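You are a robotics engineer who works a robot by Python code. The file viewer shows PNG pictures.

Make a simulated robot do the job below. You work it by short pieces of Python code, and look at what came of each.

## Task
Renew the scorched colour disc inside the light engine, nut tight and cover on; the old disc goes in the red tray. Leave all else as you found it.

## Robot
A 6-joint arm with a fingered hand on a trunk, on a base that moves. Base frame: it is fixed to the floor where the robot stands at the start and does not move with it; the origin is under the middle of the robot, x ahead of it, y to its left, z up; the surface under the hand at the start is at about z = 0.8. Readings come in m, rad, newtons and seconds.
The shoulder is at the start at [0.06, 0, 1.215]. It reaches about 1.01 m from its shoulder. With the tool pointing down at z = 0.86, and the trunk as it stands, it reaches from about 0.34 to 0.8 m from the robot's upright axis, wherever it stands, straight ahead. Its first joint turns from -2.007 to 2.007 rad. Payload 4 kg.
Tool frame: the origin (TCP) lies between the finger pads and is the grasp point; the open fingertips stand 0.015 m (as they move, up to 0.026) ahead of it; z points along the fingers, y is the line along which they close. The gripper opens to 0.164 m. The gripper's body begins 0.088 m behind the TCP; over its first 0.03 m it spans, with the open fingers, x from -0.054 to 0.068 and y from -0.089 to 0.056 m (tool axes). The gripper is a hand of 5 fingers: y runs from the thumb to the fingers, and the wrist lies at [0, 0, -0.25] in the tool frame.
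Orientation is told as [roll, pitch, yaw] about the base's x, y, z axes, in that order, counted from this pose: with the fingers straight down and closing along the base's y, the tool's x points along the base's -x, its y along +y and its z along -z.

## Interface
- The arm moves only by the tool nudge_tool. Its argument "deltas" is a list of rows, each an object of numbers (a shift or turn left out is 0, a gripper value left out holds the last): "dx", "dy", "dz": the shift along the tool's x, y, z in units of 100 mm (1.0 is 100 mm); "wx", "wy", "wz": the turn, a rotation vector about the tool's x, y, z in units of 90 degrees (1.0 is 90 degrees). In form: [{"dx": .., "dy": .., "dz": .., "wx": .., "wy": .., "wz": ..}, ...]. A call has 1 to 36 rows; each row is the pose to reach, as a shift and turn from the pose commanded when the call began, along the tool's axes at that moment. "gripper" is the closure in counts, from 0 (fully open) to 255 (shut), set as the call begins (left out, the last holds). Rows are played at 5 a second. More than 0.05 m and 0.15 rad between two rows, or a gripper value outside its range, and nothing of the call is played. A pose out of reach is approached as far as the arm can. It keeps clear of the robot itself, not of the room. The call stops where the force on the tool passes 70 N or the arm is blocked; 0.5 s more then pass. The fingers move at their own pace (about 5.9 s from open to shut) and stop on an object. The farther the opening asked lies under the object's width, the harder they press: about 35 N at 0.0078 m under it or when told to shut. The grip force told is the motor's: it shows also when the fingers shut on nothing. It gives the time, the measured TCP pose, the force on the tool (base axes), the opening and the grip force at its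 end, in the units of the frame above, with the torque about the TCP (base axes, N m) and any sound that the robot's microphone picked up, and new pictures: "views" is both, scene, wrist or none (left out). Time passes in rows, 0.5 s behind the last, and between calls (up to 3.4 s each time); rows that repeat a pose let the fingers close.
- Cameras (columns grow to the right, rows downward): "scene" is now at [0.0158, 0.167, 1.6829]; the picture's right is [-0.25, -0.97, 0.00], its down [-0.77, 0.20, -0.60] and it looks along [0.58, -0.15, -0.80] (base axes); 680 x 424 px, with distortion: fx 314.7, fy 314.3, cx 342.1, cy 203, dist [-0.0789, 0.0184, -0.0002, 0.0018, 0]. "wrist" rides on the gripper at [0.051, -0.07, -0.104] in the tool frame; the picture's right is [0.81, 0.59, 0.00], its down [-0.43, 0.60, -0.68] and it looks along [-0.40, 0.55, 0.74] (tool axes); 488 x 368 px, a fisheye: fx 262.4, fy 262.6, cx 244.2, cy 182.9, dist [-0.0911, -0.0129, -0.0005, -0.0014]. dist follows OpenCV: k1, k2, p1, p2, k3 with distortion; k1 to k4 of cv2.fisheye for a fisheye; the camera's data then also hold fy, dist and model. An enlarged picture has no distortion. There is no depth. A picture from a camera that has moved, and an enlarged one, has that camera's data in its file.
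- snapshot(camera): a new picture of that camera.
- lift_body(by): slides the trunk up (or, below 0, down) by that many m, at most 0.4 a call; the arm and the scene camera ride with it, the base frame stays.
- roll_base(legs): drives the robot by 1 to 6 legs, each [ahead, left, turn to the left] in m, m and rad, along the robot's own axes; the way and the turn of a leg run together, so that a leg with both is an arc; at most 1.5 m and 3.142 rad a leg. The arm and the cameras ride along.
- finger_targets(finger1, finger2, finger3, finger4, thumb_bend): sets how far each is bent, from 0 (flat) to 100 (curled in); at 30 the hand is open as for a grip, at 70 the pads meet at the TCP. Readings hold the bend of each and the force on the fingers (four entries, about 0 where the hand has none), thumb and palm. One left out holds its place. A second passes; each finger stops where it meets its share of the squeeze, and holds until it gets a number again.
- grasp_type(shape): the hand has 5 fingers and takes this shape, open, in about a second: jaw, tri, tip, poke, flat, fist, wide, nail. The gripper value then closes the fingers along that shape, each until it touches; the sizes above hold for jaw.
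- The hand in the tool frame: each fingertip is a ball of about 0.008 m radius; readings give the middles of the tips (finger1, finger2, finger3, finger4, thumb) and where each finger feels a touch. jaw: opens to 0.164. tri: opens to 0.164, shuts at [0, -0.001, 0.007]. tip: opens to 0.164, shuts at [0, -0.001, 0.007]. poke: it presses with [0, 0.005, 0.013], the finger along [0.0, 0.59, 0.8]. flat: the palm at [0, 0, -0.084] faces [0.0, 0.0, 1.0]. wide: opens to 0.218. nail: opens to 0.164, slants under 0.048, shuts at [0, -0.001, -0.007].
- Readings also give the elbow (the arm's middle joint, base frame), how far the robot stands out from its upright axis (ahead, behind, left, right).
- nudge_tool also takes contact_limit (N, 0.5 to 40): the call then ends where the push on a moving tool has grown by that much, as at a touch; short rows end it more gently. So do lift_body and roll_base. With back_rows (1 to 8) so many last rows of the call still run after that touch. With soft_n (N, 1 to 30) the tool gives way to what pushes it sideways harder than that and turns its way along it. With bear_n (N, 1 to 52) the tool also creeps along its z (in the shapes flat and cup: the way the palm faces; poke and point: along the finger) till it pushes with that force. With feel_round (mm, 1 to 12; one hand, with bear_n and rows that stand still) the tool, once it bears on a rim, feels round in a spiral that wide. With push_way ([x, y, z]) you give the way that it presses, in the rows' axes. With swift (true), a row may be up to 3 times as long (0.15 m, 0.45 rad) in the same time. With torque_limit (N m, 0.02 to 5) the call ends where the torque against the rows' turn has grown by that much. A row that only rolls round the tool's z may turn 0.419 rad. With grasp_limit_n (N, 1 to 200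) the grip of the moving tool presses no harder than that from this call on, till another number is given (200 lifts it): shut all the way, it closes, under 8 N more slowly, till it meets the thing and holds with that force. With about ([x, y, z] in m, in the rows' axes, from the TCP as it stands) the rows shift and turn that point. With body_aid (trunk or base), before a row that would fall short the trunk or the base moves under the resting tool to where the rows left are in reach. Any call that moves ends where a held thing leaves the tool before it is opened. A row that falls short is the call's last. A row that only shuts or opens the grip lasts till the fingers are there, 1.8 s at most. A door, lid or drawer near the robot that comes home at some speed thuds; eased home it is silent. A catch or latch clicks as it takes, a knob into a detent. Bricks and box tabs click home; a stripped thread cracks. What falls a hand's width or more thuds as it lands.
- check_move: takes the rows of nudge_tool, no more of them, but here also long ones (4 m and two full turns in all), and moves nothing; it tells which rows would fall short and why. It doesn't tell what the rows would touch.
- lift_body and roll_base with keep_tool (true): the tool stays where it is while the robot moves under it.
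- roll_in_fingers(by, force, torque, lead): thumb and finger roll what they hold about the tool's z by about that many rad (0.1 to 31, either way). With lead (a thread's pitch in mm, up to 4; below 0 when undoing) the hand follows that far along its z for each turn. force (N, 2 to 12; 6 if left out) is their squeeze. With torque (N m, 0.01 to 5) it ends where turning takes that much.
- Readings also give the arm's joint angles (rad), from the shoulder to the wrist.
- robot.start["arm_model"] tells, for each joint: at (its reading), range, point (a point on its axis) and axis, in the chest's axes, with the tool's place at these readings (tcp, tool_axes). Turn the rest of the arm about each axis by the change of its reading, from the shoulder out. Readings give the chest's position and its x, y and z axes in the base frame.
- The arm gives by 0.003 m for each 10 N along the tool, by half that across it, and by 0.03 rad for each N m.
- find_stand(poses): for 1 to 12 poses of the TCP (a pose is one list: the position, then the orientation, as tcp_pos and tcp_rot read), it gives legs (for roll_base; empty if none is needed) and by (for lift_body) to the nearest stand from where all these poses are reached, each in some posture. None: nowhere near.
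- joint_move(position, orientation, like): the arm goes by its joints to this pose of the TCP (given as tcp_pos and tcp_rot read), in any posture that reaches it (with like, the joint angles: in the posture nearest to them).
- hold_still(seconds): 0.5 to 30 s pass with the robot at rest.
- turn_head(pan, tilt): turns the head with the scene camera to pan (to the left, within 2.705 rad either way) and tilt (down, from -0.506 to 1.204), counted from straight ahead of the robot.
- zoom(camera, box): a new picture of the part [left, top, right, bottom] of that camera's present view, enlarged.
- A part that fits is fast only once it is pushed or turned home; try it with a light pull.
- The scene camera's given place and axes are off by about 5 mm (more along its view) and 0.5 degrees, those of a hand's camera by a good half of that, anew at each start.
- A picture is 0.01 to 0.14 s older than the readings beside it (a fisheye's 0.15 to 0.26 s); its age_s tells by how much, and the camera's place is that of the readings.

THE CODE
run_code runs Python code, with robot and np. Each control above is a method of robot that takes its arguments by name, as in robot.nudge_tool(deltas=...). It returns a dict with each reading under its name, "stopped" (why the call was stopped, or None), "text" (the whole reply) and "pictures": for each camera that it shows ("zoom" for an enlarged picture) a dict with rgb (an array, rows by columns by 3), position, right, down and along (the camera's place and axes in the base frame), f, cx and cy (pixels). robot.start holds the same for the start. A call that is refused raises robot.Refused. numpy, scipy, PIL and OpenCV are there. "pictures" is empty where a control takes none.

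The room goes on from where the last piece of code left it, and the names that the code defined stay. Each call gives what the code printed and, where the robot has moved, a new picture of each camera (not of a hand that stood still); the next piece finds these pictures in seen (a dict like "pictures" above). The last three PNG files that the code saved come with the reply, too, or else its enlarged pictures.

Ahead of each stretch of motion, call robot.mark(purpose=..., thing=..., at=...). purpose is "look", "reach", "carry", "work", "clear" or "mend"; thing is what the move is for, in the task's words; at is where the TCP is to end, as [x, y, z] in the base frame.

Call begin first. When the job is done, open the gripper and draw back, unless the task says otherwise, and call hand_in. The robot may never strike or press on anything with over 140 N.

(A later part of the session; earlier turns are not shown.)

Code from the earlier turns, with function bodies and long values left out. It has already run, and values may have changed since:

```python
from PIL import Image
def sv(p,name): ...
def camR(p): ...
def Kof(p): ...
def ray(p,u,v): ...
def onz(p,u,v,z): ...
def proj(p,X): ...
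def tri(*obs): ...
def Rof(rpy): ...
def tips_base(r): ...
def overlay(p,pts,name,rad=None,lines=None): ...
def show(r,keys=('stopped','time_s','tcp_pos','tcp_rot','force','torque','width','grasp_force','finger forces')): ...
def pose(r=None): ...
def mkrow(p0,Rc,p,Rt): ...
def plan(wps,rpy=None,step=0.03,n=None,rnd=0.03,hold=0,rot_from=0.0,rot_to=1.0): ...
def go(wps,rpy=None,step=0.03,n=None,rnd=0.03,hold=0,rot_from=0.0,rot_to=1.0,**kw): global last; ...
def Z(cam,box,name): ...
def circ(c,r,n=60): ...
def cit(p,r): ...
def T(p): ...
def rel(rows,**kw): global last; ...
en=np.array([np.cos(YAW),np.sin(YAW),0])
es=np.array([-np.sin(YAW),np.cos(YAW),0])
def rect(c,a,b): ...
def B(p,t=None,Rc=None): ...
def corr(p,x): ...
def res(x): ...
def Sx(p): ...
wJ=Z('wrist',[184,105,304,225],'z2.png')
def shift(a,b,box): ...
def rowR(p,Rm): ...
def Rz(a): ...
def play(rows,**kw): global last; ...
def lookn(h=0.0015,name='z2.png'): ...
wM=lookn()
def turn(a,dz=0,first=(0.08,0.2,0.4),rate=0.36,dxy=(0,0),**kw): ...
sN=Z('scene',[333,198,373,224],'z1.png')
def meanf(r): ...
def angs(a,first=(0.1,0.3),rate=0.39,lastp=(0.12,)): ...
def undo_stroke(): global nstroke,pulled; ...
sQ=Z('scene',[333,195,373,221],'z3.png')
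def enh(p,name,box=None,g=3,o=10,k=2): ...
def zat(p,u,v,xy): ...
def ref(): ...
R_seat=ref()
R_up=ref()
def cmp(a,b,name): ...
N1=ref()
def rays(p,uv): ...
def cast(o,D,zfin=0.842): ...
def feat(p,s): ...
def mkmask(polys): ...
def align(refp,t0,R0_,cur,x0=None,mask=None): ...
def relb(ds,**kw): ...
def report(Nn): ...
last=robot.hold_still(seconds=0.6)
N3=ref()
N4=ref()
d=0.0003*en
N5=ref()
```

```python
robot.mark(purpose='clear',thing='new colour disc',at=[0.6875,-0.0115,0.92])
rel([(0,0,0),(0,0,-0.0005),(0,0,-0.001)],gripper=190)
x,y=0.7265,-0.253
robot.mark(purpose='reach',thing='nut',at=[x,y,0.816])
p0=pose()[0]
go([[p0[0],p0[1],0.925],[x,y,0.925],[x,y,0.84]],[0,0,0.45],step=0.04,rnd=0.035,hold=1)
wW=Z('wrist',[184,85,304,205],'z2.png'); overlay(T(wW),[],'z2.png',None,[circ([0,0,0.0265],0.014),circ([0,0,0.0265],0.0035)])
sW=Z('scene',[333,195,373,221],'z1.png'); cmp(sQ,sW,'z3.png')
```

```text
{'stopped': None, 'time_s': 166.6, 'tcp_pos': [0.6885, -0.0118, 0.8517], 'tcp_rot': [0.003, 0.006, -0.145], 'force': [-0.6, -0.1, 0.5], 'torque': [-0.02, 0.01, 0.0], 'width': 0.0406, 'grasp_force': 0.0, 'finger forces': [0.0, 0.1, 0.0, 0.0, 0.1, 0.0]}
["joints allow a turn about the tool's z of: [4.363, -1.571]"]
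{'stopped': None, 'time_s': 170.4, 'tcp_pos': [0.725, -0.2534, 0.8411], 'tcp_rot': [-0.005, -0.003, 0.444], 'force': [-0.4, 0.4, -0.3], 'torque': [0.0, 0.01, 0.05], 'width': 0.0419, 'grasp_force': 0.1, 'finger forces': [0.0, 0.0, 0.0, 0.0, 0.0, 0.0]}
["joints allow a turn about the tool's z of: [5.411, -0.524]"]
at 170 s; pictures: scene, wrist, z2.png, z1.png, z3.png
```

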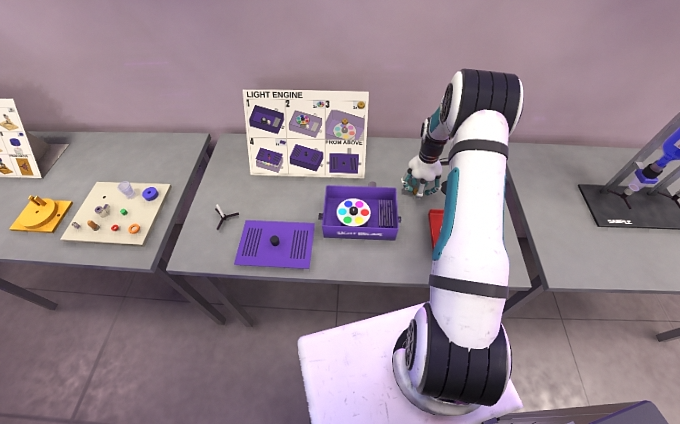

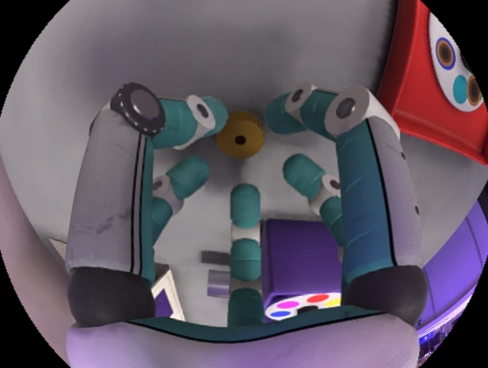

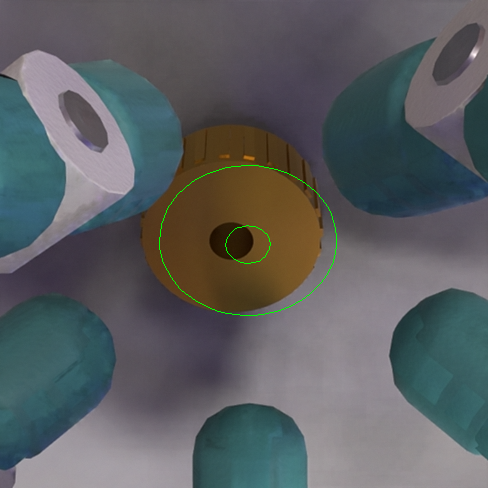

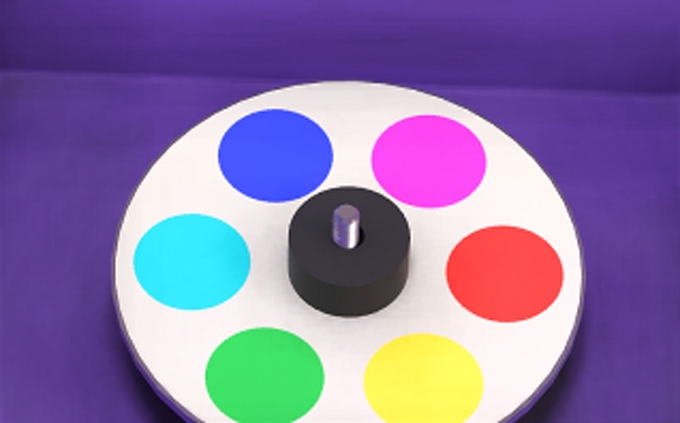

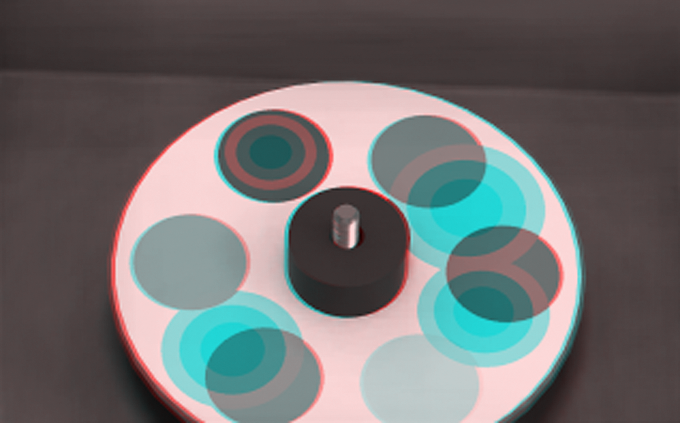

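```python
c=onz(T(wW),231,241,0.0268); print(c); cx,cy=c[0]*0.9,c[1]*0.9
rel([(cx*0.6,cy*0.6,0.004),(cx,cy,0.011),(cx,cy,0.018),(cx,cy,0.021),(cx,cy,0.023),(cx,cy,0.0245)],contact_limit=2.5)
wX=lookn(0.0025); print(last['fingertips'])
```

```text
[-0.0019 -0.002   0.0268]
{'stopped': "stopped in row 6: the force on the tool changed by as much as was asked; the commanded pose now lies on the row's line, as far along as the tool got", 'time_s': 172.8, 'tcp_pos': [0.7261, -0.253, 0.8152], 'tcp_rot': [-0.005, -0.003, 0.444], 'force': [-0.4, 0.3, 0.1], 'torque': [0.02, 0.0, 0.0], 'width': 0.0419, 'grasp_force': 0.1, 'finger forces': [0.1, 0.4, 0.1, 0.0, 0.0, 0.1]}
['touch: [-, [0.015, 0.023, 0.0164], -, -, -]', "joints allow a turn about the tool's z of: [5.411, -0.524]", "stopped in row 6: the force on the tool changed by as much as was asked; the commanded pose now lies on the row's line, as far along as the tool got"]
[[0.0263, -0.0098, 0.0064], [0.0167, 0.0228, 0.0071], [-0.0169, 0.0234, 0.0062], [-0.0276, -0.0085, 0.0068], [-0.0002, -0.0292, 0.0061]]
at 173 s; pictures: scene, wrist, z2.png
```

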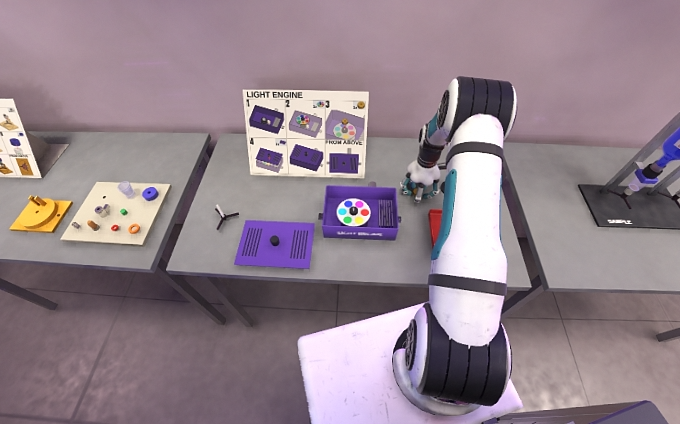

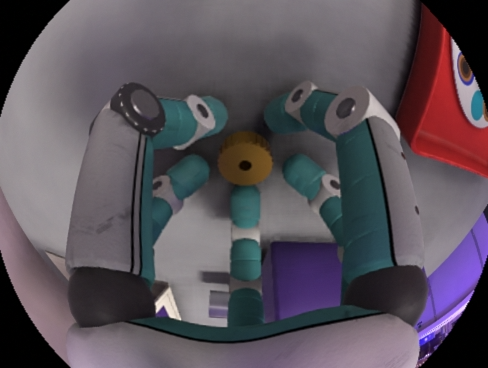

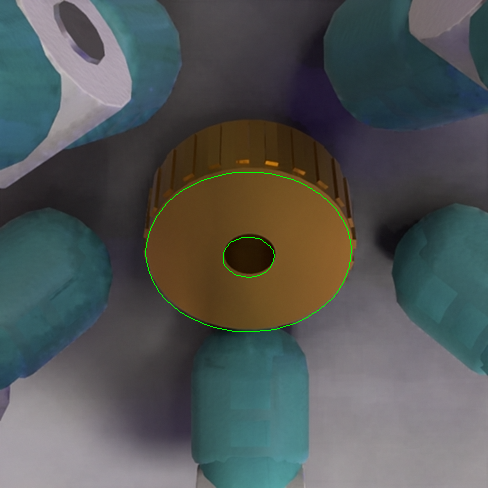

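```python
rel([(0,0,0.0002)]*4,gripper=255,grasp_limit_n=12); print(last['fingertips'])
wY=lookn(0.0025,'z3.png')
robot.mark(purpose='carry',thing='nut',at=[0.689,-0.0113,0.87])
p0=pose()[0]
go([[p0[0],p0[1],0.925],[0.689,-0.012,0.925],[0.689,-0.012,0.884]],[0,0,1.1],step=0.04,rnd=0.03,rot_from=0.15,hold=2)
M1=ref(); sv(M1['s'],'z1.png'); lookn(0.0025); print(last['fingertips'],last['joint angles'])
```

```text
{'stopped': None, 'time_s': 174.9, 'tcp_pos': [0.7261, -0.253, 0.8151], 'tcp_rot': [-0.005, -0.003, 0.444], 'force': [-0.1, -0.6, 0.8], 'torque': [0.01, -0.01, -0.02], 'width': 0.0203, 'grasp_force': 12.2, 'finger forces': [10.3, 11.2, 11.1, 12.2, 11.4, 0.0]}
['mean force: [0.25, 0.1, 0.41]', 'touch: [[0.0105, -0.0035, 0.0063], [0.0074, 0.01, 0.0072], [-0.0083, 0.0126, 0.0071], [-0.0133, -0.0037, 0.007], [-0.0003, -0.0134, 0.0062]]', "joints allow a turn about the tool's z of: [5.411, -0.524]"]
[[0.0157, -0.0058, 0.0059], [0.0107, 0.0138, 0.0073], [-0.0125, 0.0162, 0.0067], [-0.018, -0.0053, 0.007], [0.0, -0.0185, 0.0066]]
{'stopped': None, 'time_s': 178.6, 'tcp_pos': [0.6889, -0.0132, 0.8847], 'tcp_rot': [0.003, 0.003, 1.102], 'force': [0.3, -0.1, -1.6], 'torque': [-0.01, 0.03, 0.01], 'width': 0.0203, 'grasp_force': 11.2, 'finger forces': [10.2, 11.6, 11.6, 12.3, 11.4, 0.0]}
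['mean force: [0.09, -0.28, -0.42]', 'touch: [[0.0113, -0.0041, 0.006], [0.0069, 0.0108, 0.0069], [-0.0077, 0.0121, 0.0078], [-0.0127, -0.0037, 0.0076], [-0.0012, -0.0133, 0.0055]]', "joints allow a turn about the tool's z of: [5.585, -0.175]"]
[[0.0159, -0.005, 0.0059], [0.0108, 0.0149, 0.0071], [-0.0125, 0.0162, 0.0067], [-0.0181, -0.0052, 0.0062], [0.0, -0.0185, 0.0066]] [0.028, 0.71, 0.0, 1.868, -0.002, 0.567, -2.698]
at 179 s; pictures: scene, wrist, z3.png, z1.png, z2.png
```

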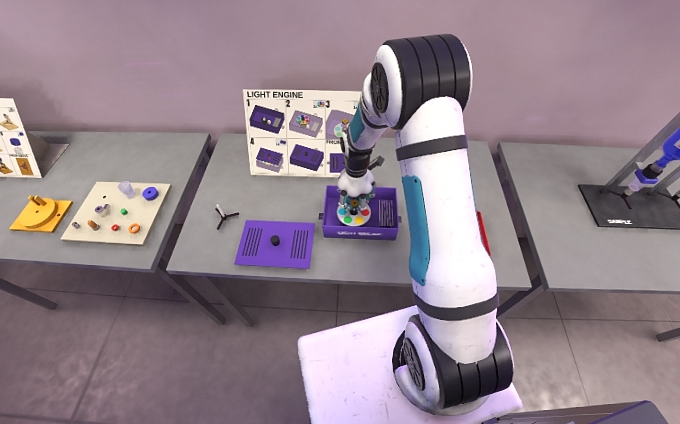

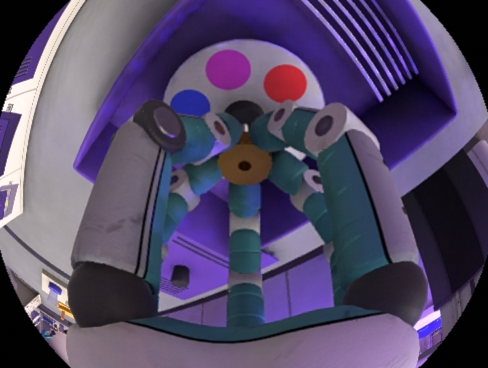

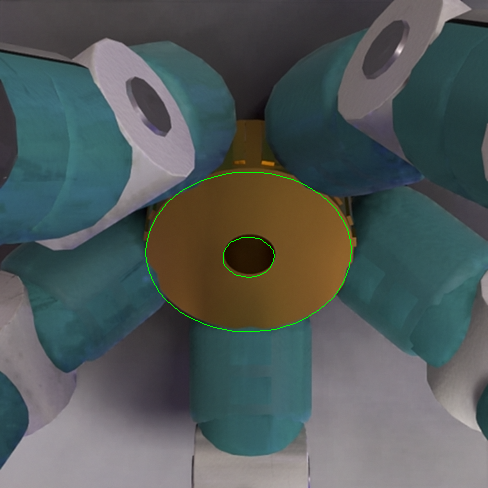

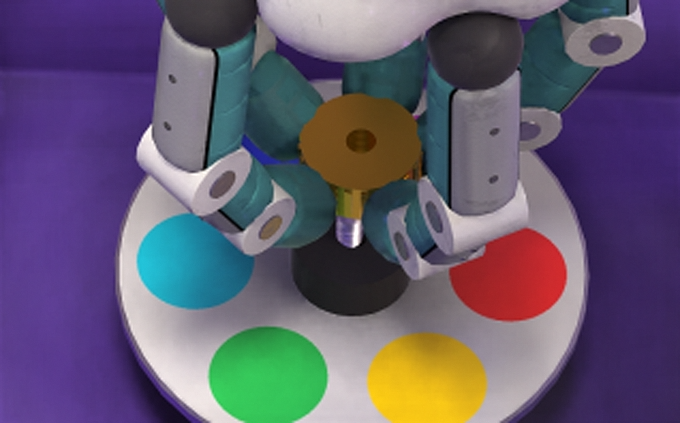

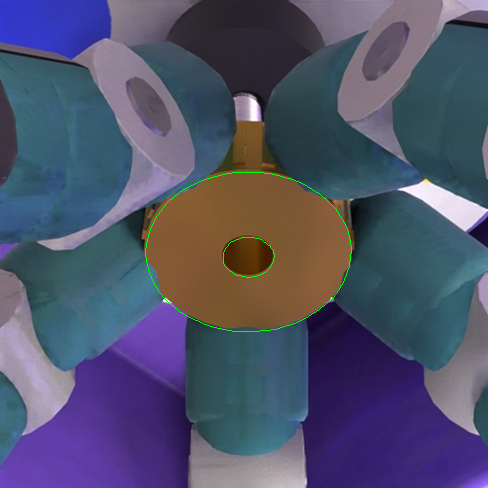

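```python
d=np.array([-0.0007,0.0018,0])
relb([d*0.7+[0,0,-0.003],d+[0,0,-0.007],d+[0,0,-0.0075],d+[0,0,-0.0075]],contact_limit=3)
M2=ref(); enh(M2['s'],'z1.png',(270,100,430,320),1.5,0,3); w=lookn(0.0025); enh(w,'z3.png',(140,0,360,300),1.7,0,3)
```

```text
{'stopped': None, 'time_s': 179.6, 'tcp_pos': [0.6888, -0.0114, 0.8766], 'tcp_rot': [0.003, 0.003, 1.102], 'force': [0.0, 0.1, -0.3], 'torque': [-0.02, 0.01, 0.01], 'width': 0.0203, 'grasp_force': 11.8, 'finger forces': [10.0, 12.2, 11.7, 12.1, 11.2, 0.1]}
['touch: [[0.0106, -0.0041, 0.0063], [0.0067, 0.0109, 0.0072], [-0.008, 0.0114, 0.0068], [-0.0138, -0.0036, 0.0077], [-0.001, -0.0129, 0.0062]]', "joints allow a turn about the tool's z of: [5.585, -0.175]"]
at 180 s; pictures: scene, wrist, z1.png, z2.png, z3.png
```

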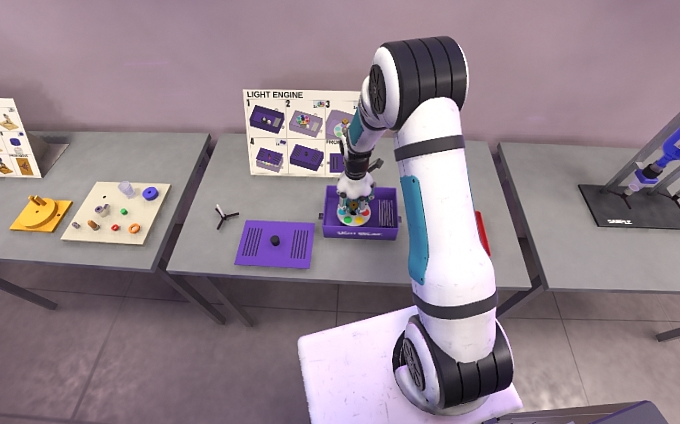

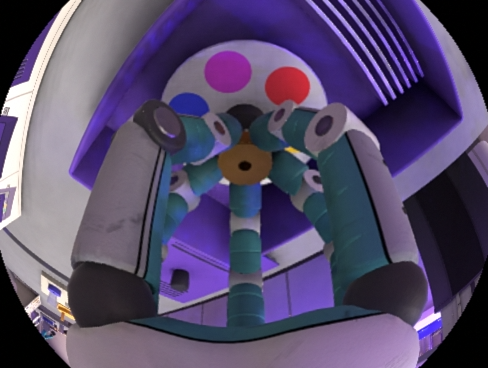

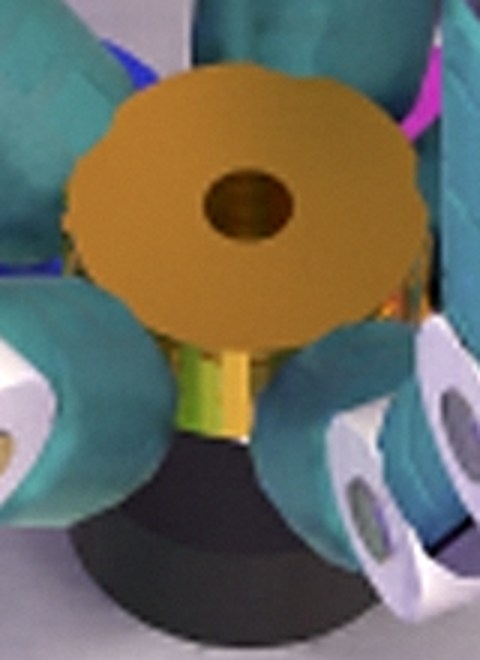

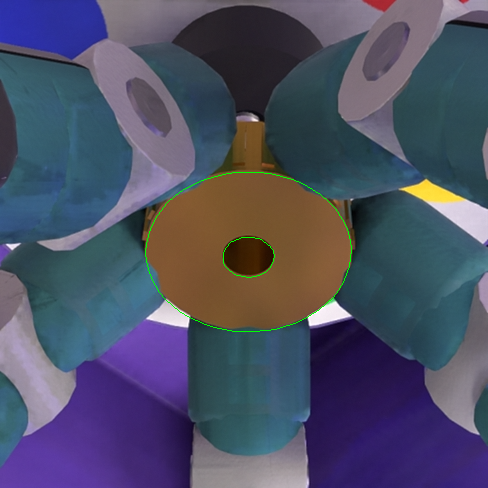

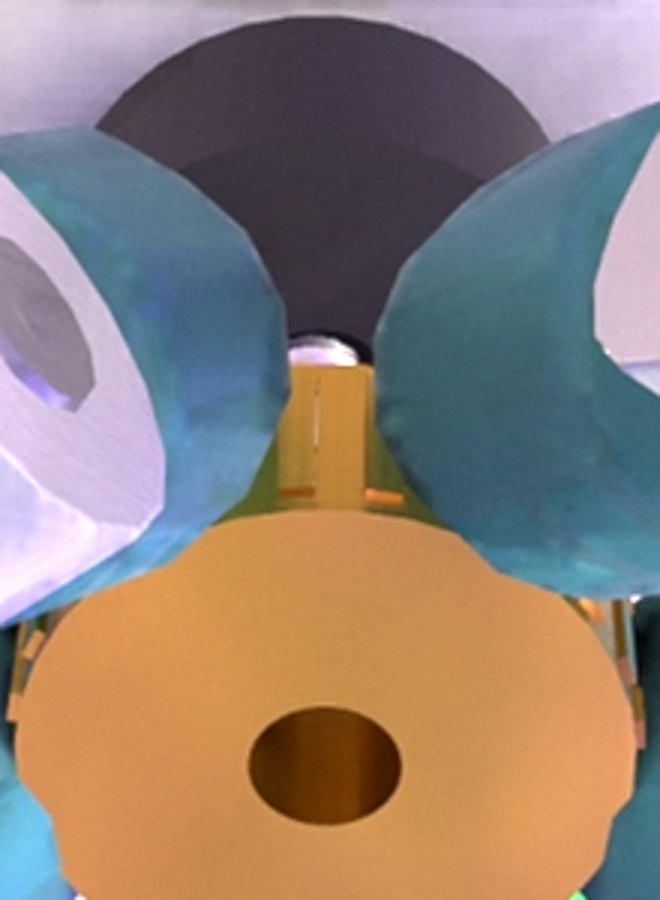

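```python
d=np.array([0.0002,0.0002,0])
relb([d+[0,0,-z] for z in np.arange(0.0015,0.0135,0.0012)],contact_limit=4)
M3=ref(); sv(M3['s'],'z1.png'); w=lookn(0.0025); print(last['fingertips'])
sM3=Z('scene',[333,198,373,224],None); print(shift(sN,sM3,(325,132,375,172)))
```

```text
{'stopped': "stopped in row 9: the force on the tool changed by as much as was asked; the commanded pose now lies on the row's line, as far along as the tool got", 'time_s': 181.9, 'tcp_pos': [0.6891, -0.0107, 0.8682], 'tcp_rot': [0.003, 0.003, 1.102], 'force': [1.6, 0.5, -2.0], 'torque': [0.06, -0.02, -0.03], 'width': 0.0203, 'grasp_force': 11.7, 'finger forces': [9.4, 10.9, 12.1, 12.3, 12.1, 0.0]}
['touch: [[0.0112, -0.0041, 0.0061], [0.0073, 0.0109, 0.0076], [-0.0085, 0.0122, 0.0063], [-0.0124, -0.0043, 0.0068], [-0.001, -0.0144, 0.0054]]', "joints allow a turn about the tool's z of: [5.585, -0.175]", "stopped in row 9: the force on the tool changed by as much as was asked; the commanded pose now lies on the row's line, as far along as the tool got"]
[[0.0153, -0.006, 0.0066], [0.0108, 0.0149, 0.0071], [-0.0125, 0.0162, 0.0067], [-0.0174, -0.0044, 0.0064], [0.0, -0.0185, 0.0066]]
[ 1.7499 -7.0562  0.9782]
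at 182 s; pictures: scene, wrist, z1.png, z2.png
```

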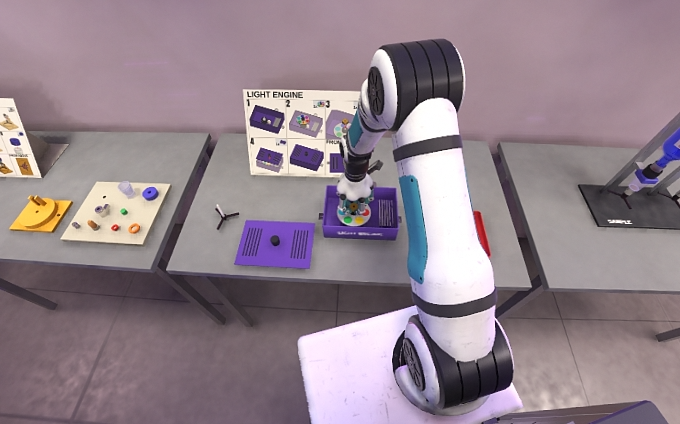

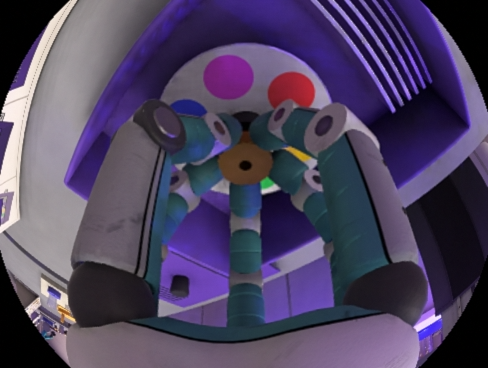

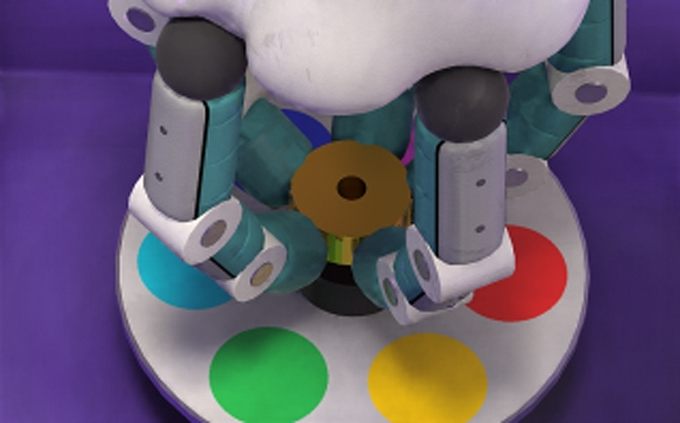

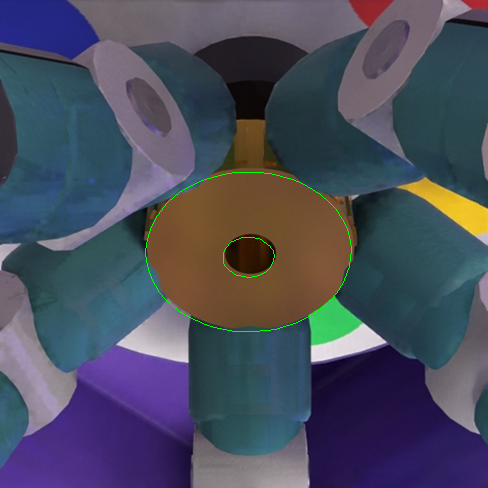

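```python
robot.mark(purpose='work',thing='nut',at=[0.6892,-0.011,0.862])
A=angs(5.4,first=(0.1,0.3,0.55),rate=0.36)
rows=[(0,0,0.00086*a/5.4+0.001*min(1,a/0.3),a) for a in A]
rel(rows+[rows[-1]],torque_limit=0.35)
def nutpx():
    s=Z('scene',[333,198,373,224],'z1.png'); return shift(sN,s,(325,132,375,172))
print(nutpx(),last['joint angles']); w=lookn(0.0025); print(last['fingertips'])
```

```text
{'stopped': None, 'time_s': 186.0, 'tcp_pos': [0.6894, -0.0108, 0.868], 'tcp_rot': [0.003, -0.001, 1.977], 'force': [2.2, 3.2, 0.3], 'torque': [0.05, -0.02, 0.03], 'width': 0.0207, 'grasp_force': 11.9, 'finger forces': [9.0, 10.8, 11.4, 13.4, 12.2, 0.0]}
['touch: [[0.011, -0.0042, 0.0063], [0.0067, 0.0114, 0.0069], [-0.0077, 0.0125, 0.0063], [-0.0137, -0.0036, 0.0069], [-0.0011, -0.0129, 0.0074]]', "joints allow a turn about the tool's z of: [0.175, -5.585]"]
[-20.8314   1.2307   0.1757] [0.024, 0.749, 0.0, 1.857, 0.002, 0.536, 2.709]
[[0.0153, -0.006, 0.0066], [0.0108, 0.0149, 0.0071], [-0.0125, 0.0162, 0.0067], [-0.0179, -0.0062, 0.0066], [0.0, -0.0185, 0.0066]]
at 186 s; pictures: scene, wrist, z1.png, z2.png
```

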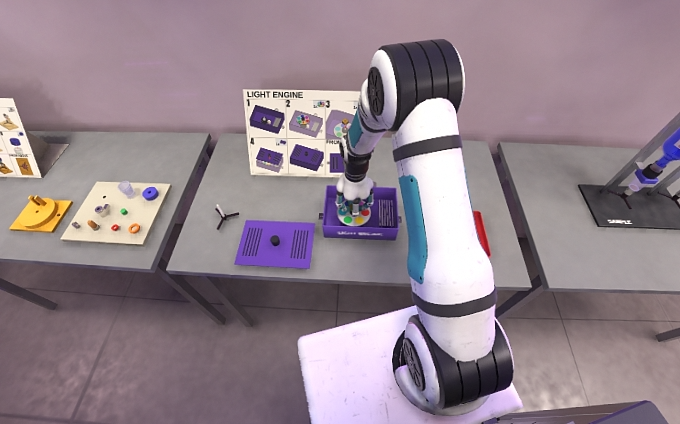

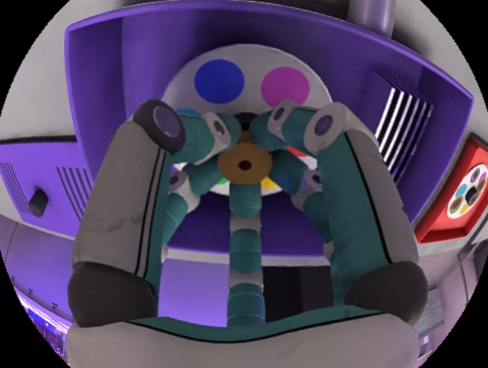

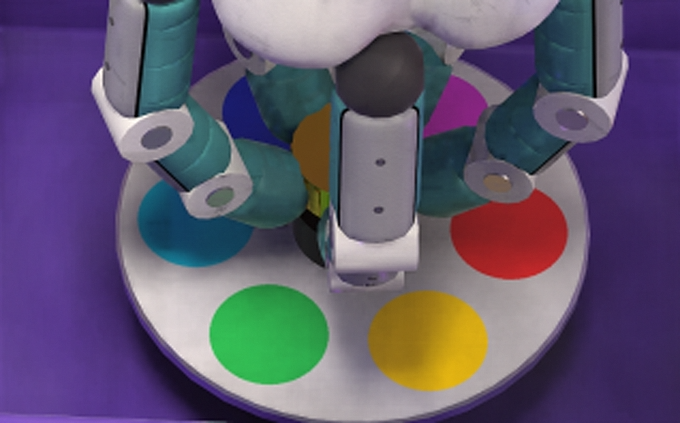

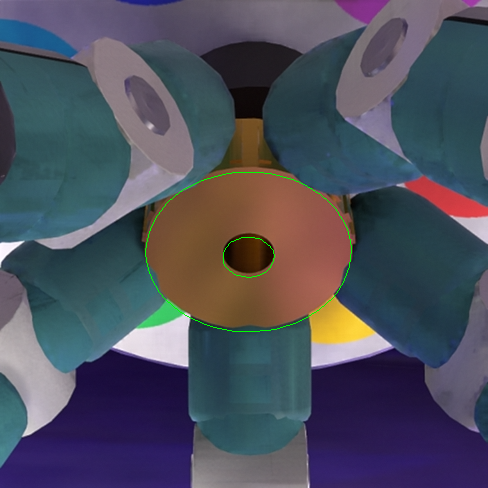

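```python
def windback(db=(0,0,0),a=-5.4):
    d=Rof([0,0,last['tcp_rot'][2]]).T@np.array(db)
    rel([(0,0,0,0),(d[0]/2,d[1]/2,d[2]/2,0)]+[(d[0],d[1],d[2],x) for x in angs(a)],gripper=195)
windback((0.0003,0.0004,-0.0012))
print(nutpx(),last['joint angles']); w=lookn(0.0015)
```

```text
{'stopped': None, 'time_s': 190.8, 'tcp_pos': [0.6885, -0.0101, 0.865], 'tcp_rot': [0.005, 0.006, 1.104], 'force': [0.0, 0.1, -0.1], 'torque': [0.04, 0.0, 0.0], 'width': 0.0384, 'grasp_force': 0.1, 'finger forces': [0.0, 0.0, 0.1, 0.0, 0.0, 0.0]}
["joints allow a turn about the tool's z of: [5.585, -0.175]"]
[ 0.9887 -5.1623  0.9801] [0.021, 0.754, 0.0, 1.855, -0.005, 0.539, -2.69]
at 191 s; pictures: scene, wrist, z1.png, z2.png
```

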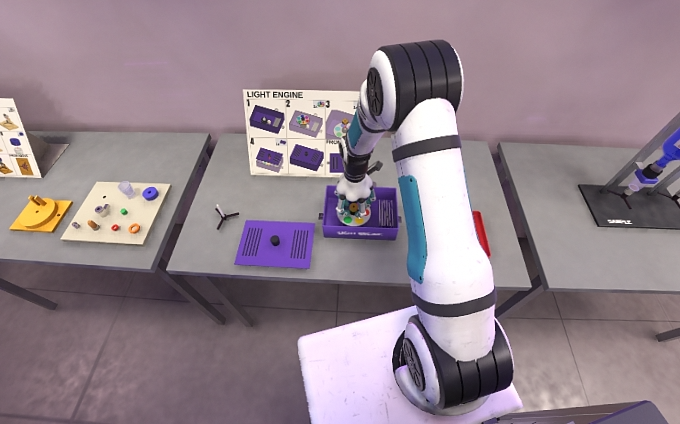

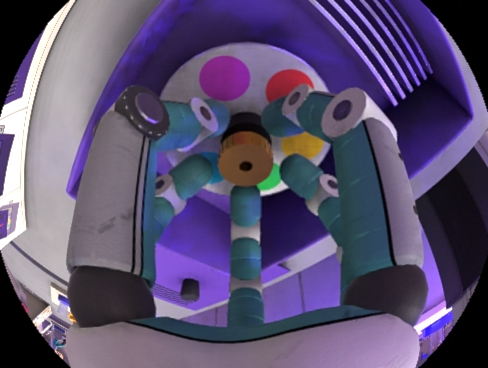

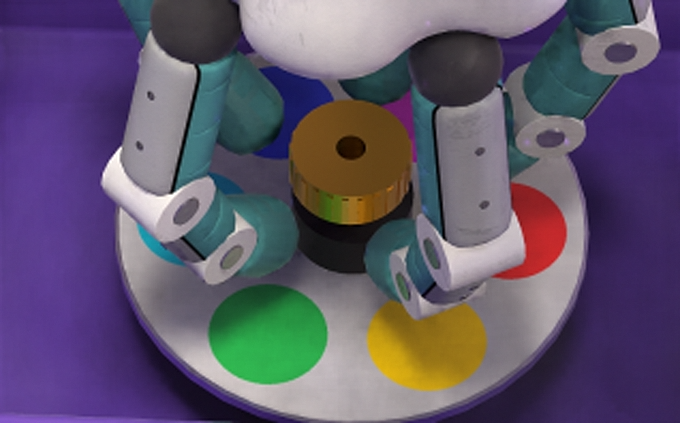

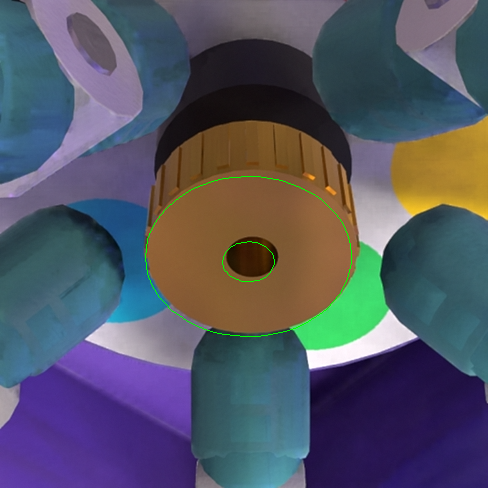

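```python
def do_stroke(a=5.4,tl=0.3,rate=0.39):
    rel([(0,0,0)],gripper=255,grasp_limit_n=12)
    rel([(0,0,0.001*x/6.283,x) for x in angs(a,rate=rate)],torque_limit=tl)
for i in range(2):
    do_stroke()
    if last['stopped']: break
    windback((0,0,-0.0004) if i==0 else (0,0,0)); print(nutpx())
w=lookn(0.0015)
```

```text
{'stopped': None, 'time_s': 192.4, 'tcp_pos': [0.689, -0.0103, 0.8646], 'tcp_rot': [0.004, 0.008, 1.1], 'force': [2.1, 0.4, -0.7], 'torque': [0.04, -0.02, 0.0], 'width': 0.022, 'grasp_force': 8.6, 'finger forces': [7.5, 6.6, 7.1, 7.4, 8.3, 0.0]}
['mean force: [0.5, -0.1, 0.47]', 'touch: [[0.0124, -0.0038, 0.0056], [0.0079, 0.0113, 0.0059], [-0.0091, 0.011, 0.0059], [-0.013, -0.0047, 0.0061], [0.0007, -0.0128, 0.0071]]', "joints allow a turn about the tool's z of: [5.585, -0.175]"]
{'stopped': None, 'time_s': 196.0, 'tcp_pos': [0.6892, -0.0101, 0.8627], 'tcp_rot': [0.001, 0.001, 1.981], 'force': [0.7, 1.5, -0.3], 'torque': [0.06, -0.04, 0.03], 'width': 0.0226, 'grasp_force': 11.7, 'finger forces': [10.1, 9.8, 10.9, 11.0, 12.3, 0.1]}
['touch: [[0.0127, -0.0041, 0.0064], [0.0073, 0.0114, 0.0055], [-0.0094, 0.0108, 0.0054], [-0.0132, -0.0045, 0.0059], [0.0004, -0.0123, 0.0054]]', "joints allow a turn about the tool's z of: [0.175, -5.585]"]
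{'stopped': None, 'time_s': 201.1, 'tcp_pos': [0.6888, -0.01, 0.863], 'tcp_rot': [0.002, -0.001, 1.101], 'force': [-0.3, 0.1, 0.1], 'torque': [0.0, 0.01, 0.04], 'width': 0.038, 'grasp_force': 0.0, 'finger forces': [0.0, 0.1, 0.0, 0.0, 0.0, 0.0]}
["joints allow a turn about the tool's z of: [5.585, -0.175]"]
[ 0.4082 -2.788   0.9712]
{'stopped': None, 'time_s': 202.5, 'tcp_pos': [0.6888, -0.0101, 0.8625], 'tcp_rot': [0.003, 0.0, 1.099], 'force': [1.1, -0.4, 0.1], 'torque': [0.0, 0.0, -0.02], 'width': 0.0197, 'grasp_force': 11.6, 'finger forces': [9.7, 11.4, 10.4, 10.9, 12.3, 0.0]}
['mean force: [0.23, -0.08, 0.31]', 'touch: [[0.0113, -0.0032, 0.0058], [0.0083, 0.0113, 0.0074], [-0.0073, 0.0112, 0.0059], [-0.0127, -0.004, 0.0058], [0.0, -0.0126, 0.0079]]', "joints allow a turn about the tool's z of: [5.585, -0.175]"]
{'stopped': None, 'time_s': 206.1, 'tcp_pos': [0.6895, -0.0114, 0.8629], 'tcp_rot': [0.004, 0.0, 1.982], 'force': [0.4, 1.7, 1.1], 'torque': [0.02, -0.04, 0.02], 'width': 0.02, 'grasp_force': 11.9, 'finger forces': [10.4, 12.7, 11.3, 11.4, 13.1, 0.1]}
['touch: [[0.0115, -0.0026, 0.0055], [0.0081, 0.011, 0.0072], [-0.0075, 0.0113, 0.006], [-0.0131, -0.0043, 0.0057], [0.0003, -0.0133, 0.0069]]', "joints allow a turn about the tool's z of: [0.175, -5.585]"]
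{'stopped': None, 'time_s': 210.9, 'tcp_pos': [0.6898, -0.0101, 0.8643], 'tcp_rot': [0.008, 0.002, 1.104], 'force': [-0.3, 0.7, 0.0], 'torque': [0.02, 0.03, -0.01], 'width': 0.0387, 'grasp_force': 0.1, 'finger forces': [0.1, 0.1, 0.0, 0.1, 0.0, 0.1]}
["joints allow a turn about the tool's z of: [5.585, -0.175]"]
[ 0.4136 -0.7811  0.98  ]
at 211 s; pictures: scene, wrist, z1.png, z2.png
```

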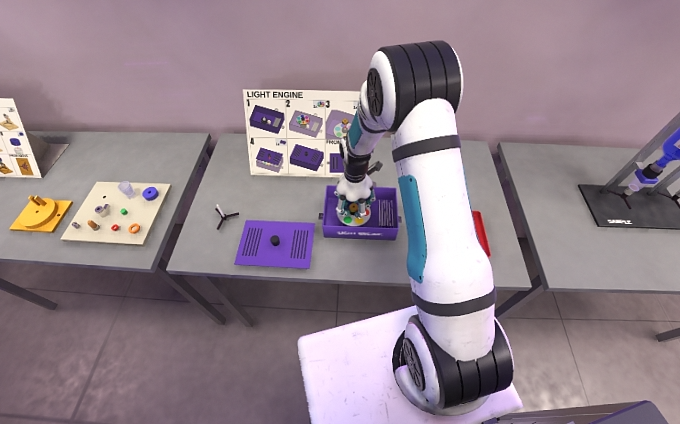

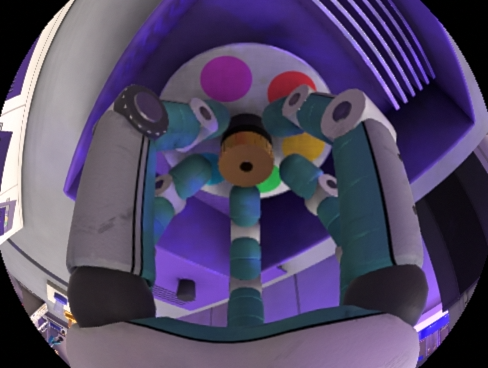

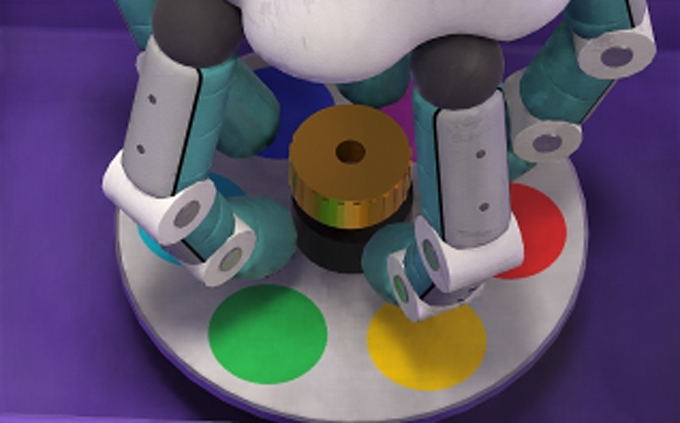

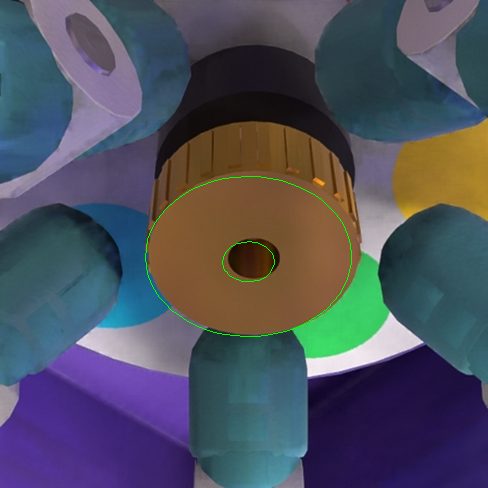

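```python
do_stroke(tl=0.2,rate=0.33)
if not last['stopped']:
    windback(); print(nutpx())
    rel([(0,0,0)],gripper=255,grasp_limit_n=12)
    rel([(0,0,0.001*x/6.283,x) for x in np.arange(1,37)*0.11],torque_limit=0.2)
print(last['joint angles']); w=lookn(0.0015); print(nutpx())
```

```text
{'stopped': None, 'time_s': 212.3, 'tcp_pos': [0.6914, -0.0116, 0.8622], 'tcp_rot': [0.009, 0.002, 1.098], 'force': [-0.1, 0.1, -0.3], 'torque': [-0.04, 0.0, -0.03], 'width': 0.0226, 'grasp_force': 8.7, 'finger forces': [8.3, 8.3, 7.9, 8.2, 7.8, 0.0]}
['mean force: [-0.18, -0.18, 0.39]', 'touch: [[0.0122, -0.0041, 0.0068], [0.0068, 0.0118, 0.0062], [-0.008, 0.0122, 0.0057], [-0.0124, -0.0041, 0.005], [-0.0012, -0.0121, 0.0064]]', "joints allow a turn about the tool's z of: [5.585, -0.175]"]
{'stopped': None, 'time_s': 216.6, 'tcp_pos': [0.69, -0.0106, 0.8615], 'tcp_rot': [-0.001, -0.001, 1.986], 'force': [2.0, 1.4, 0.1], 'torque': [0.0, -0.01, 0.0], 'width': 0.022, 'grasp_force': 8.0, 'finger forces': [8.6, 9.7, 8.8, 10.3, 9.4, 0.0]}
['touch: [[0.0117, -0.0043, 0.0059], [0.007, 0.0123, 0.0061], [-0.0079, 0.0118, 0.0055], [-0.0132, -0.0056, 0.0059], [-0.0009, -0.013, 0.006]]', "joints allow a turn about the tool's z of: [0.175, -5.585]"]
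{'stopped': None, 'time_s': 221.5, 'tcp_pos': [0.6896, -0.01, 0.8625], 'tcp_rot': [0.007, 0.005, 1.105], 'force': [0.9, 0.3, 1.0], 'torque': [-0.03, 0.01, -0.02], 'width': 0.0391, 'grasp_force': 0.0, 'finger forces': [0.1, 0.0, 0.0, 0.0, 0.0, 0.0]}
["joints allow a turn about the tool's z of: [5.585, -0.175]"]
[0.6039 1.0242 0.9701]
{'stopped': None, 'time_s': 222.9, 'tcp_pos': [0.6896, -0.0102, 0.8623], 'tcp_rot': [0.007, 0.005, 1.103], 'force': [-0.3, 0.0, 0.0], 'torque': [0.04, 0.03, 0.0], 'width': 0.0189, 'grasp_force': 12.1, 'finger forces': [11.6, 12.5, 9.6, 11.8, 12.1, 0.1]}
['mean force: [0.07, -0.16, 0.61]', 'touch: [[0.0111, -0.0044, 0.0069], [0.0083, 0.0113, 0.0079], [-0.0093, 0.0107, 0.0065], [-0.0126, -0.0037, 0.0067], [0.0013, -0.0132, 0.007]]', "joints allow a turn about the tool's z of: [5.585, -0.175]"]
{'stopped': None, 'time_s': 230.6, 'tcp_pos': [0.6899, -0.0103, 0.8614], 'tcp_rot': [0.0, -0.004, -2.858], 'force': [-0.1, 1.5, -1.0], 'torque': [0.08, -0.01, 0.11], 'width': 0.0184, 'grasp_force': 12.1, 'finger forces': [13.0, 12.6, 9.6, 11.8, 14.9, 0.0]}
['touch: [[0.0117, -0.006, 0.007], [0.0085, 0.0105, 0.0082], [-0.0084, 0.0105, 0.0057], [-0.0129, -0.0051, 0.0065], [0.0017, -0.0134, 0.0067]]', "joints allow a turn about the tool's z of: [1.745, -4.189]"]
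[0.023, 0.761, 0.0, 1.855, 0.0, 0.525, 1.267]
[2.2476 1.8622 0.9406]
at 231 s; pictures: scene, wrist, z2.png, z1.png
```

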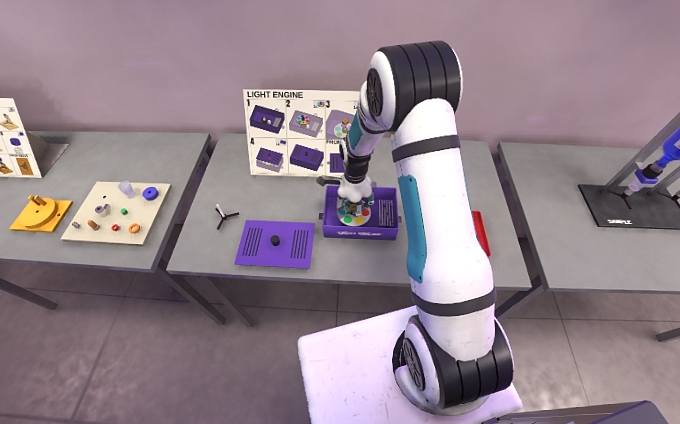

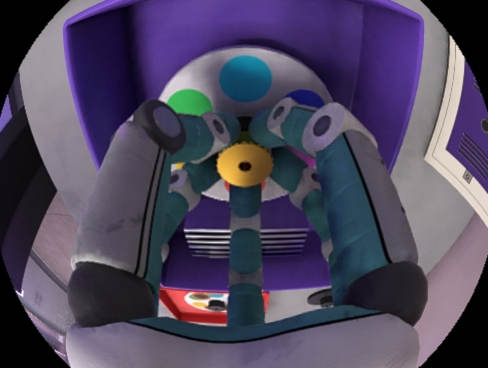

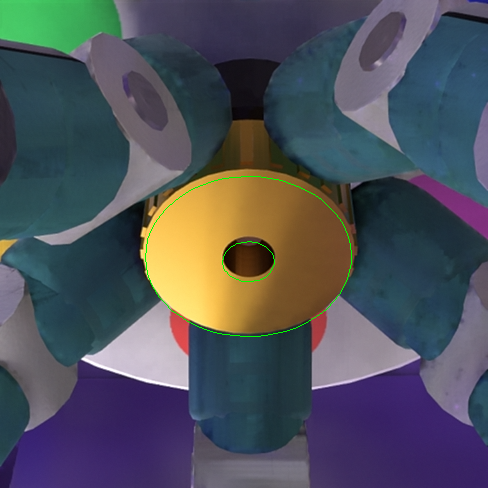

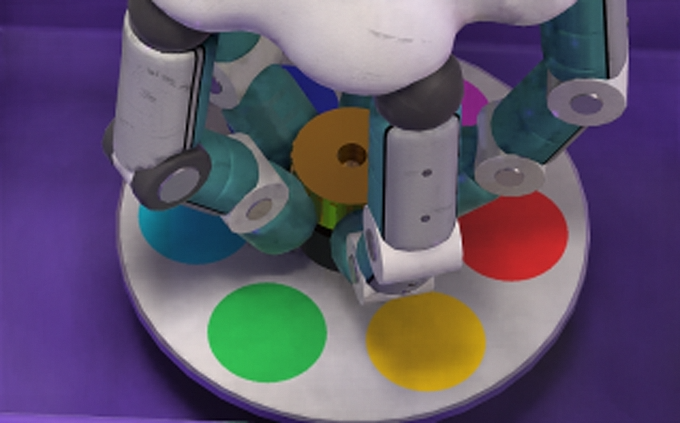

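```python
wT0=w
rel([(0,0,0.001*x/6.283,x) for x in np.arange(1,31)*0.035],torque_limit=0.22)
print(last['joint angles'],last['fingertips']); w=lookn(0.0015); print(nutpx())
```

```text
{'stopped': 'stopped in row 22: the torque grew by the amount asked; the commanded pose is now the measured one', 'time_s': 237.4, 'tcp_pos': [0.6901, -0.0098, 0.8615], 'tcp_rot': [0.003, 0.003, 2.732], 'force': [2.2, -0.7, -1.3], 'torque': [-0.01, 0.02, 0.25], 'width': 0.0191, 'grasp_force': 11.7, 'finger forces': [10.6, 13.4, 10.3, 14.8, 13.0, 0.0]}
['touch: [[0.0111, -0.0039, 0.0061], [0.0076, 0.0106, 0.0082], [-0.0079, 0.0112, 0.0069], [-0.013, -0.0041, 0.0071], [-0.0013, -0.0135, 0.0067]]', "joints allow a turn about the tool's z of: [1.047, -4.887]", 'stopped in row 22: the torque grew by the amount asked; the commanded pose is now the measured one']
[0.021, 0.761, 0.0, 1.855, -0.005, 0.522, 1.965] [[0.0157, -0.0061, 0.0069], [0.0103, 0.0141, 0.0081], [-0.0121, 0.0151, 0.0074], [-0.018, -0.0054, 0.0072], [-0.0006, -0.0183, 0.0072]]
[0.3131 2.9503 0.9122]
at 237 s; pictures: scene, wrist, z2.png, z1.png
```

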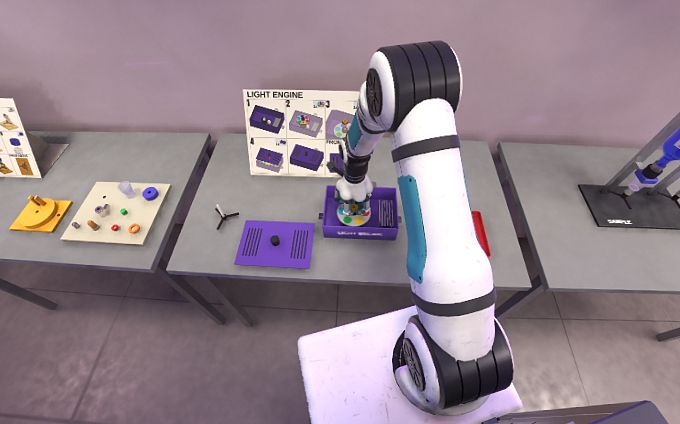

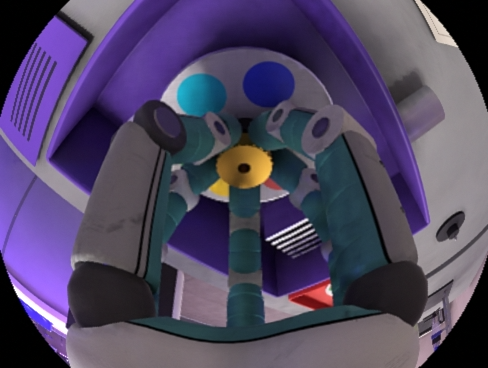

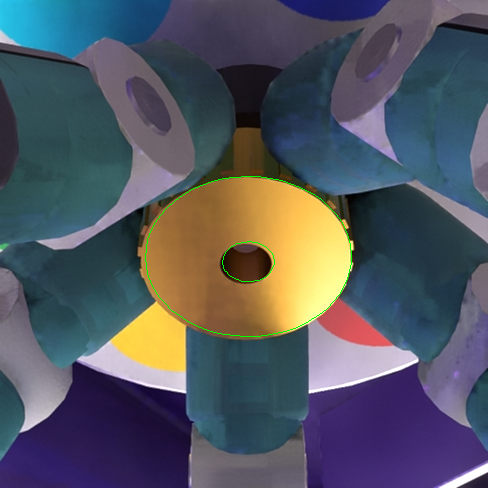

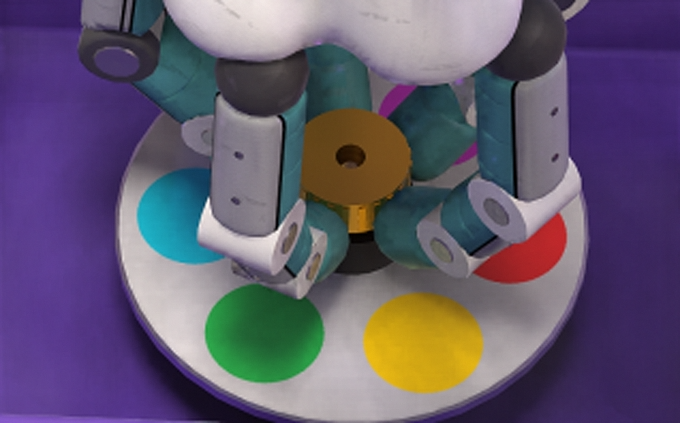

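```python
tiles=[]
for p_,(u,v) in [(wJ,(252,265)),(wM,(249,264)),(wT0,(249,257)),(w,(246,262))]:
    im=Image.fromarray(p_['rgb']).crop((u-32,v-28,u+32,v+28)).resize((320,280),Image.BICUBIC); tiles.append(np.array(im))
    pr=p_['rgb'][v-26:v+26,u-3:u+4].astype(float).mean(1)
    print(np.round(pr[:20,2]).astype(int)); print(np.round(pr[:20,0]).astype(int), np.round(pr[-12:,0]).astype(int))
Image.fromarray(np.hstack(tiles)).save('z1.png')
```

```text
[37 37 38 37 35 26 49 96 86 67 62 65 74 89 79 23  0  8  9 10]
[104 103 104 103 103 103 145 212 210 188 182 190 205 220 195 118  74  81  81  82] [ 83  84  83  83  81  79  92 104 105 103 103 103]
[72 72 72 72 72 72 73 69 50 37 35 35 35 38 35 12  1  3  4  5]
[152 152 153 152 152 152 153 147 124 106 101 101 102 105 100  73  59  62  63  66] [ 83  84  85  86  87  88  86  98 137 158 153 152]
[54 54 54 56 68 60 43 49 55 53 52 53 55 55 34  9  5  7  8  9]
[173 173 173 173 174 144 100  87  86  84  84  86  89  89  72  52  53  58  61  64] [ 84  85  86  87  85 101 156 180 181 181 180 180]
[63 63 62 63 62 63 75 83 55 57 67 66 60 57 58 61 44 19 12 12]
[186 187 187 187 186 186 189 170 107  84  86  86  83  83  84  88  75  59  58  61] [ 80  81  83  84  84  85  82 110 156 167 165 165]
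at 237 s; pictures: z1.png
```

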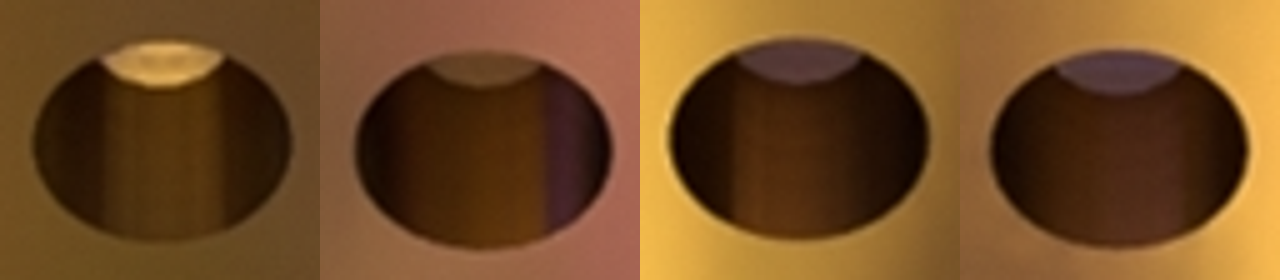

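```python
wT1=w
rel([(0,0,0.001*x/6.283,x) for x in np.arange(1,21)*0.03],torque_limit=0.19)
print(last['joint angles'],last['fingertips']); w=lookn(0.0015); print(nutpx())
Image.fromarray(np.hstack([p_['rgb'][100:350,125:375] for p_ in (wT0,wT1,w)])).resize((1500,500),Image.BICUBIC).save('z3.png')
```

```text
{'stopped': None, 'time_s': 242.1, 'tcp_pos': [0.6917, -0.0103, 0.8617], 'tcp_rot': [0.001, 0.006, 2.133], 'force': [4.2, -0.2, 1.1], 'torque': [0.01, -0.03, 0.19], 'width': 0.0191, 'grasp_force': 12.1, 'finger forces': [8.7, 15.5, 12.7, 12.9, 9.6, 0.0]}
['touch: [[0.0107, -0.0002, 0.0072], [0.0077, 0.01, 0.0076], [-0.0127, 0.0099, 0.0065], [-0.0134, -0.0024, 0.0068], [-0.0009, -0.011, 0.0064]]', "joints allow a turn about the tool's z of: [0.349, -5.585]"]
[0.021, 0.761, 0.0, 1.854, -0.009, 0.522, 2.566] [[0.0161, -0.0024, 0.0072], [0.0117, 0.0145, 0.0068], [-0.0153, 0.0135, 0.0071], [-0.0203, -0.0033, 0.0075], [0.0002, -0.0155, 0.0062]]
[-3.3103  2.0607  0.7382]
at 242 s; pictures: scene, wrist, z2.png, z1.png, z3.png
```

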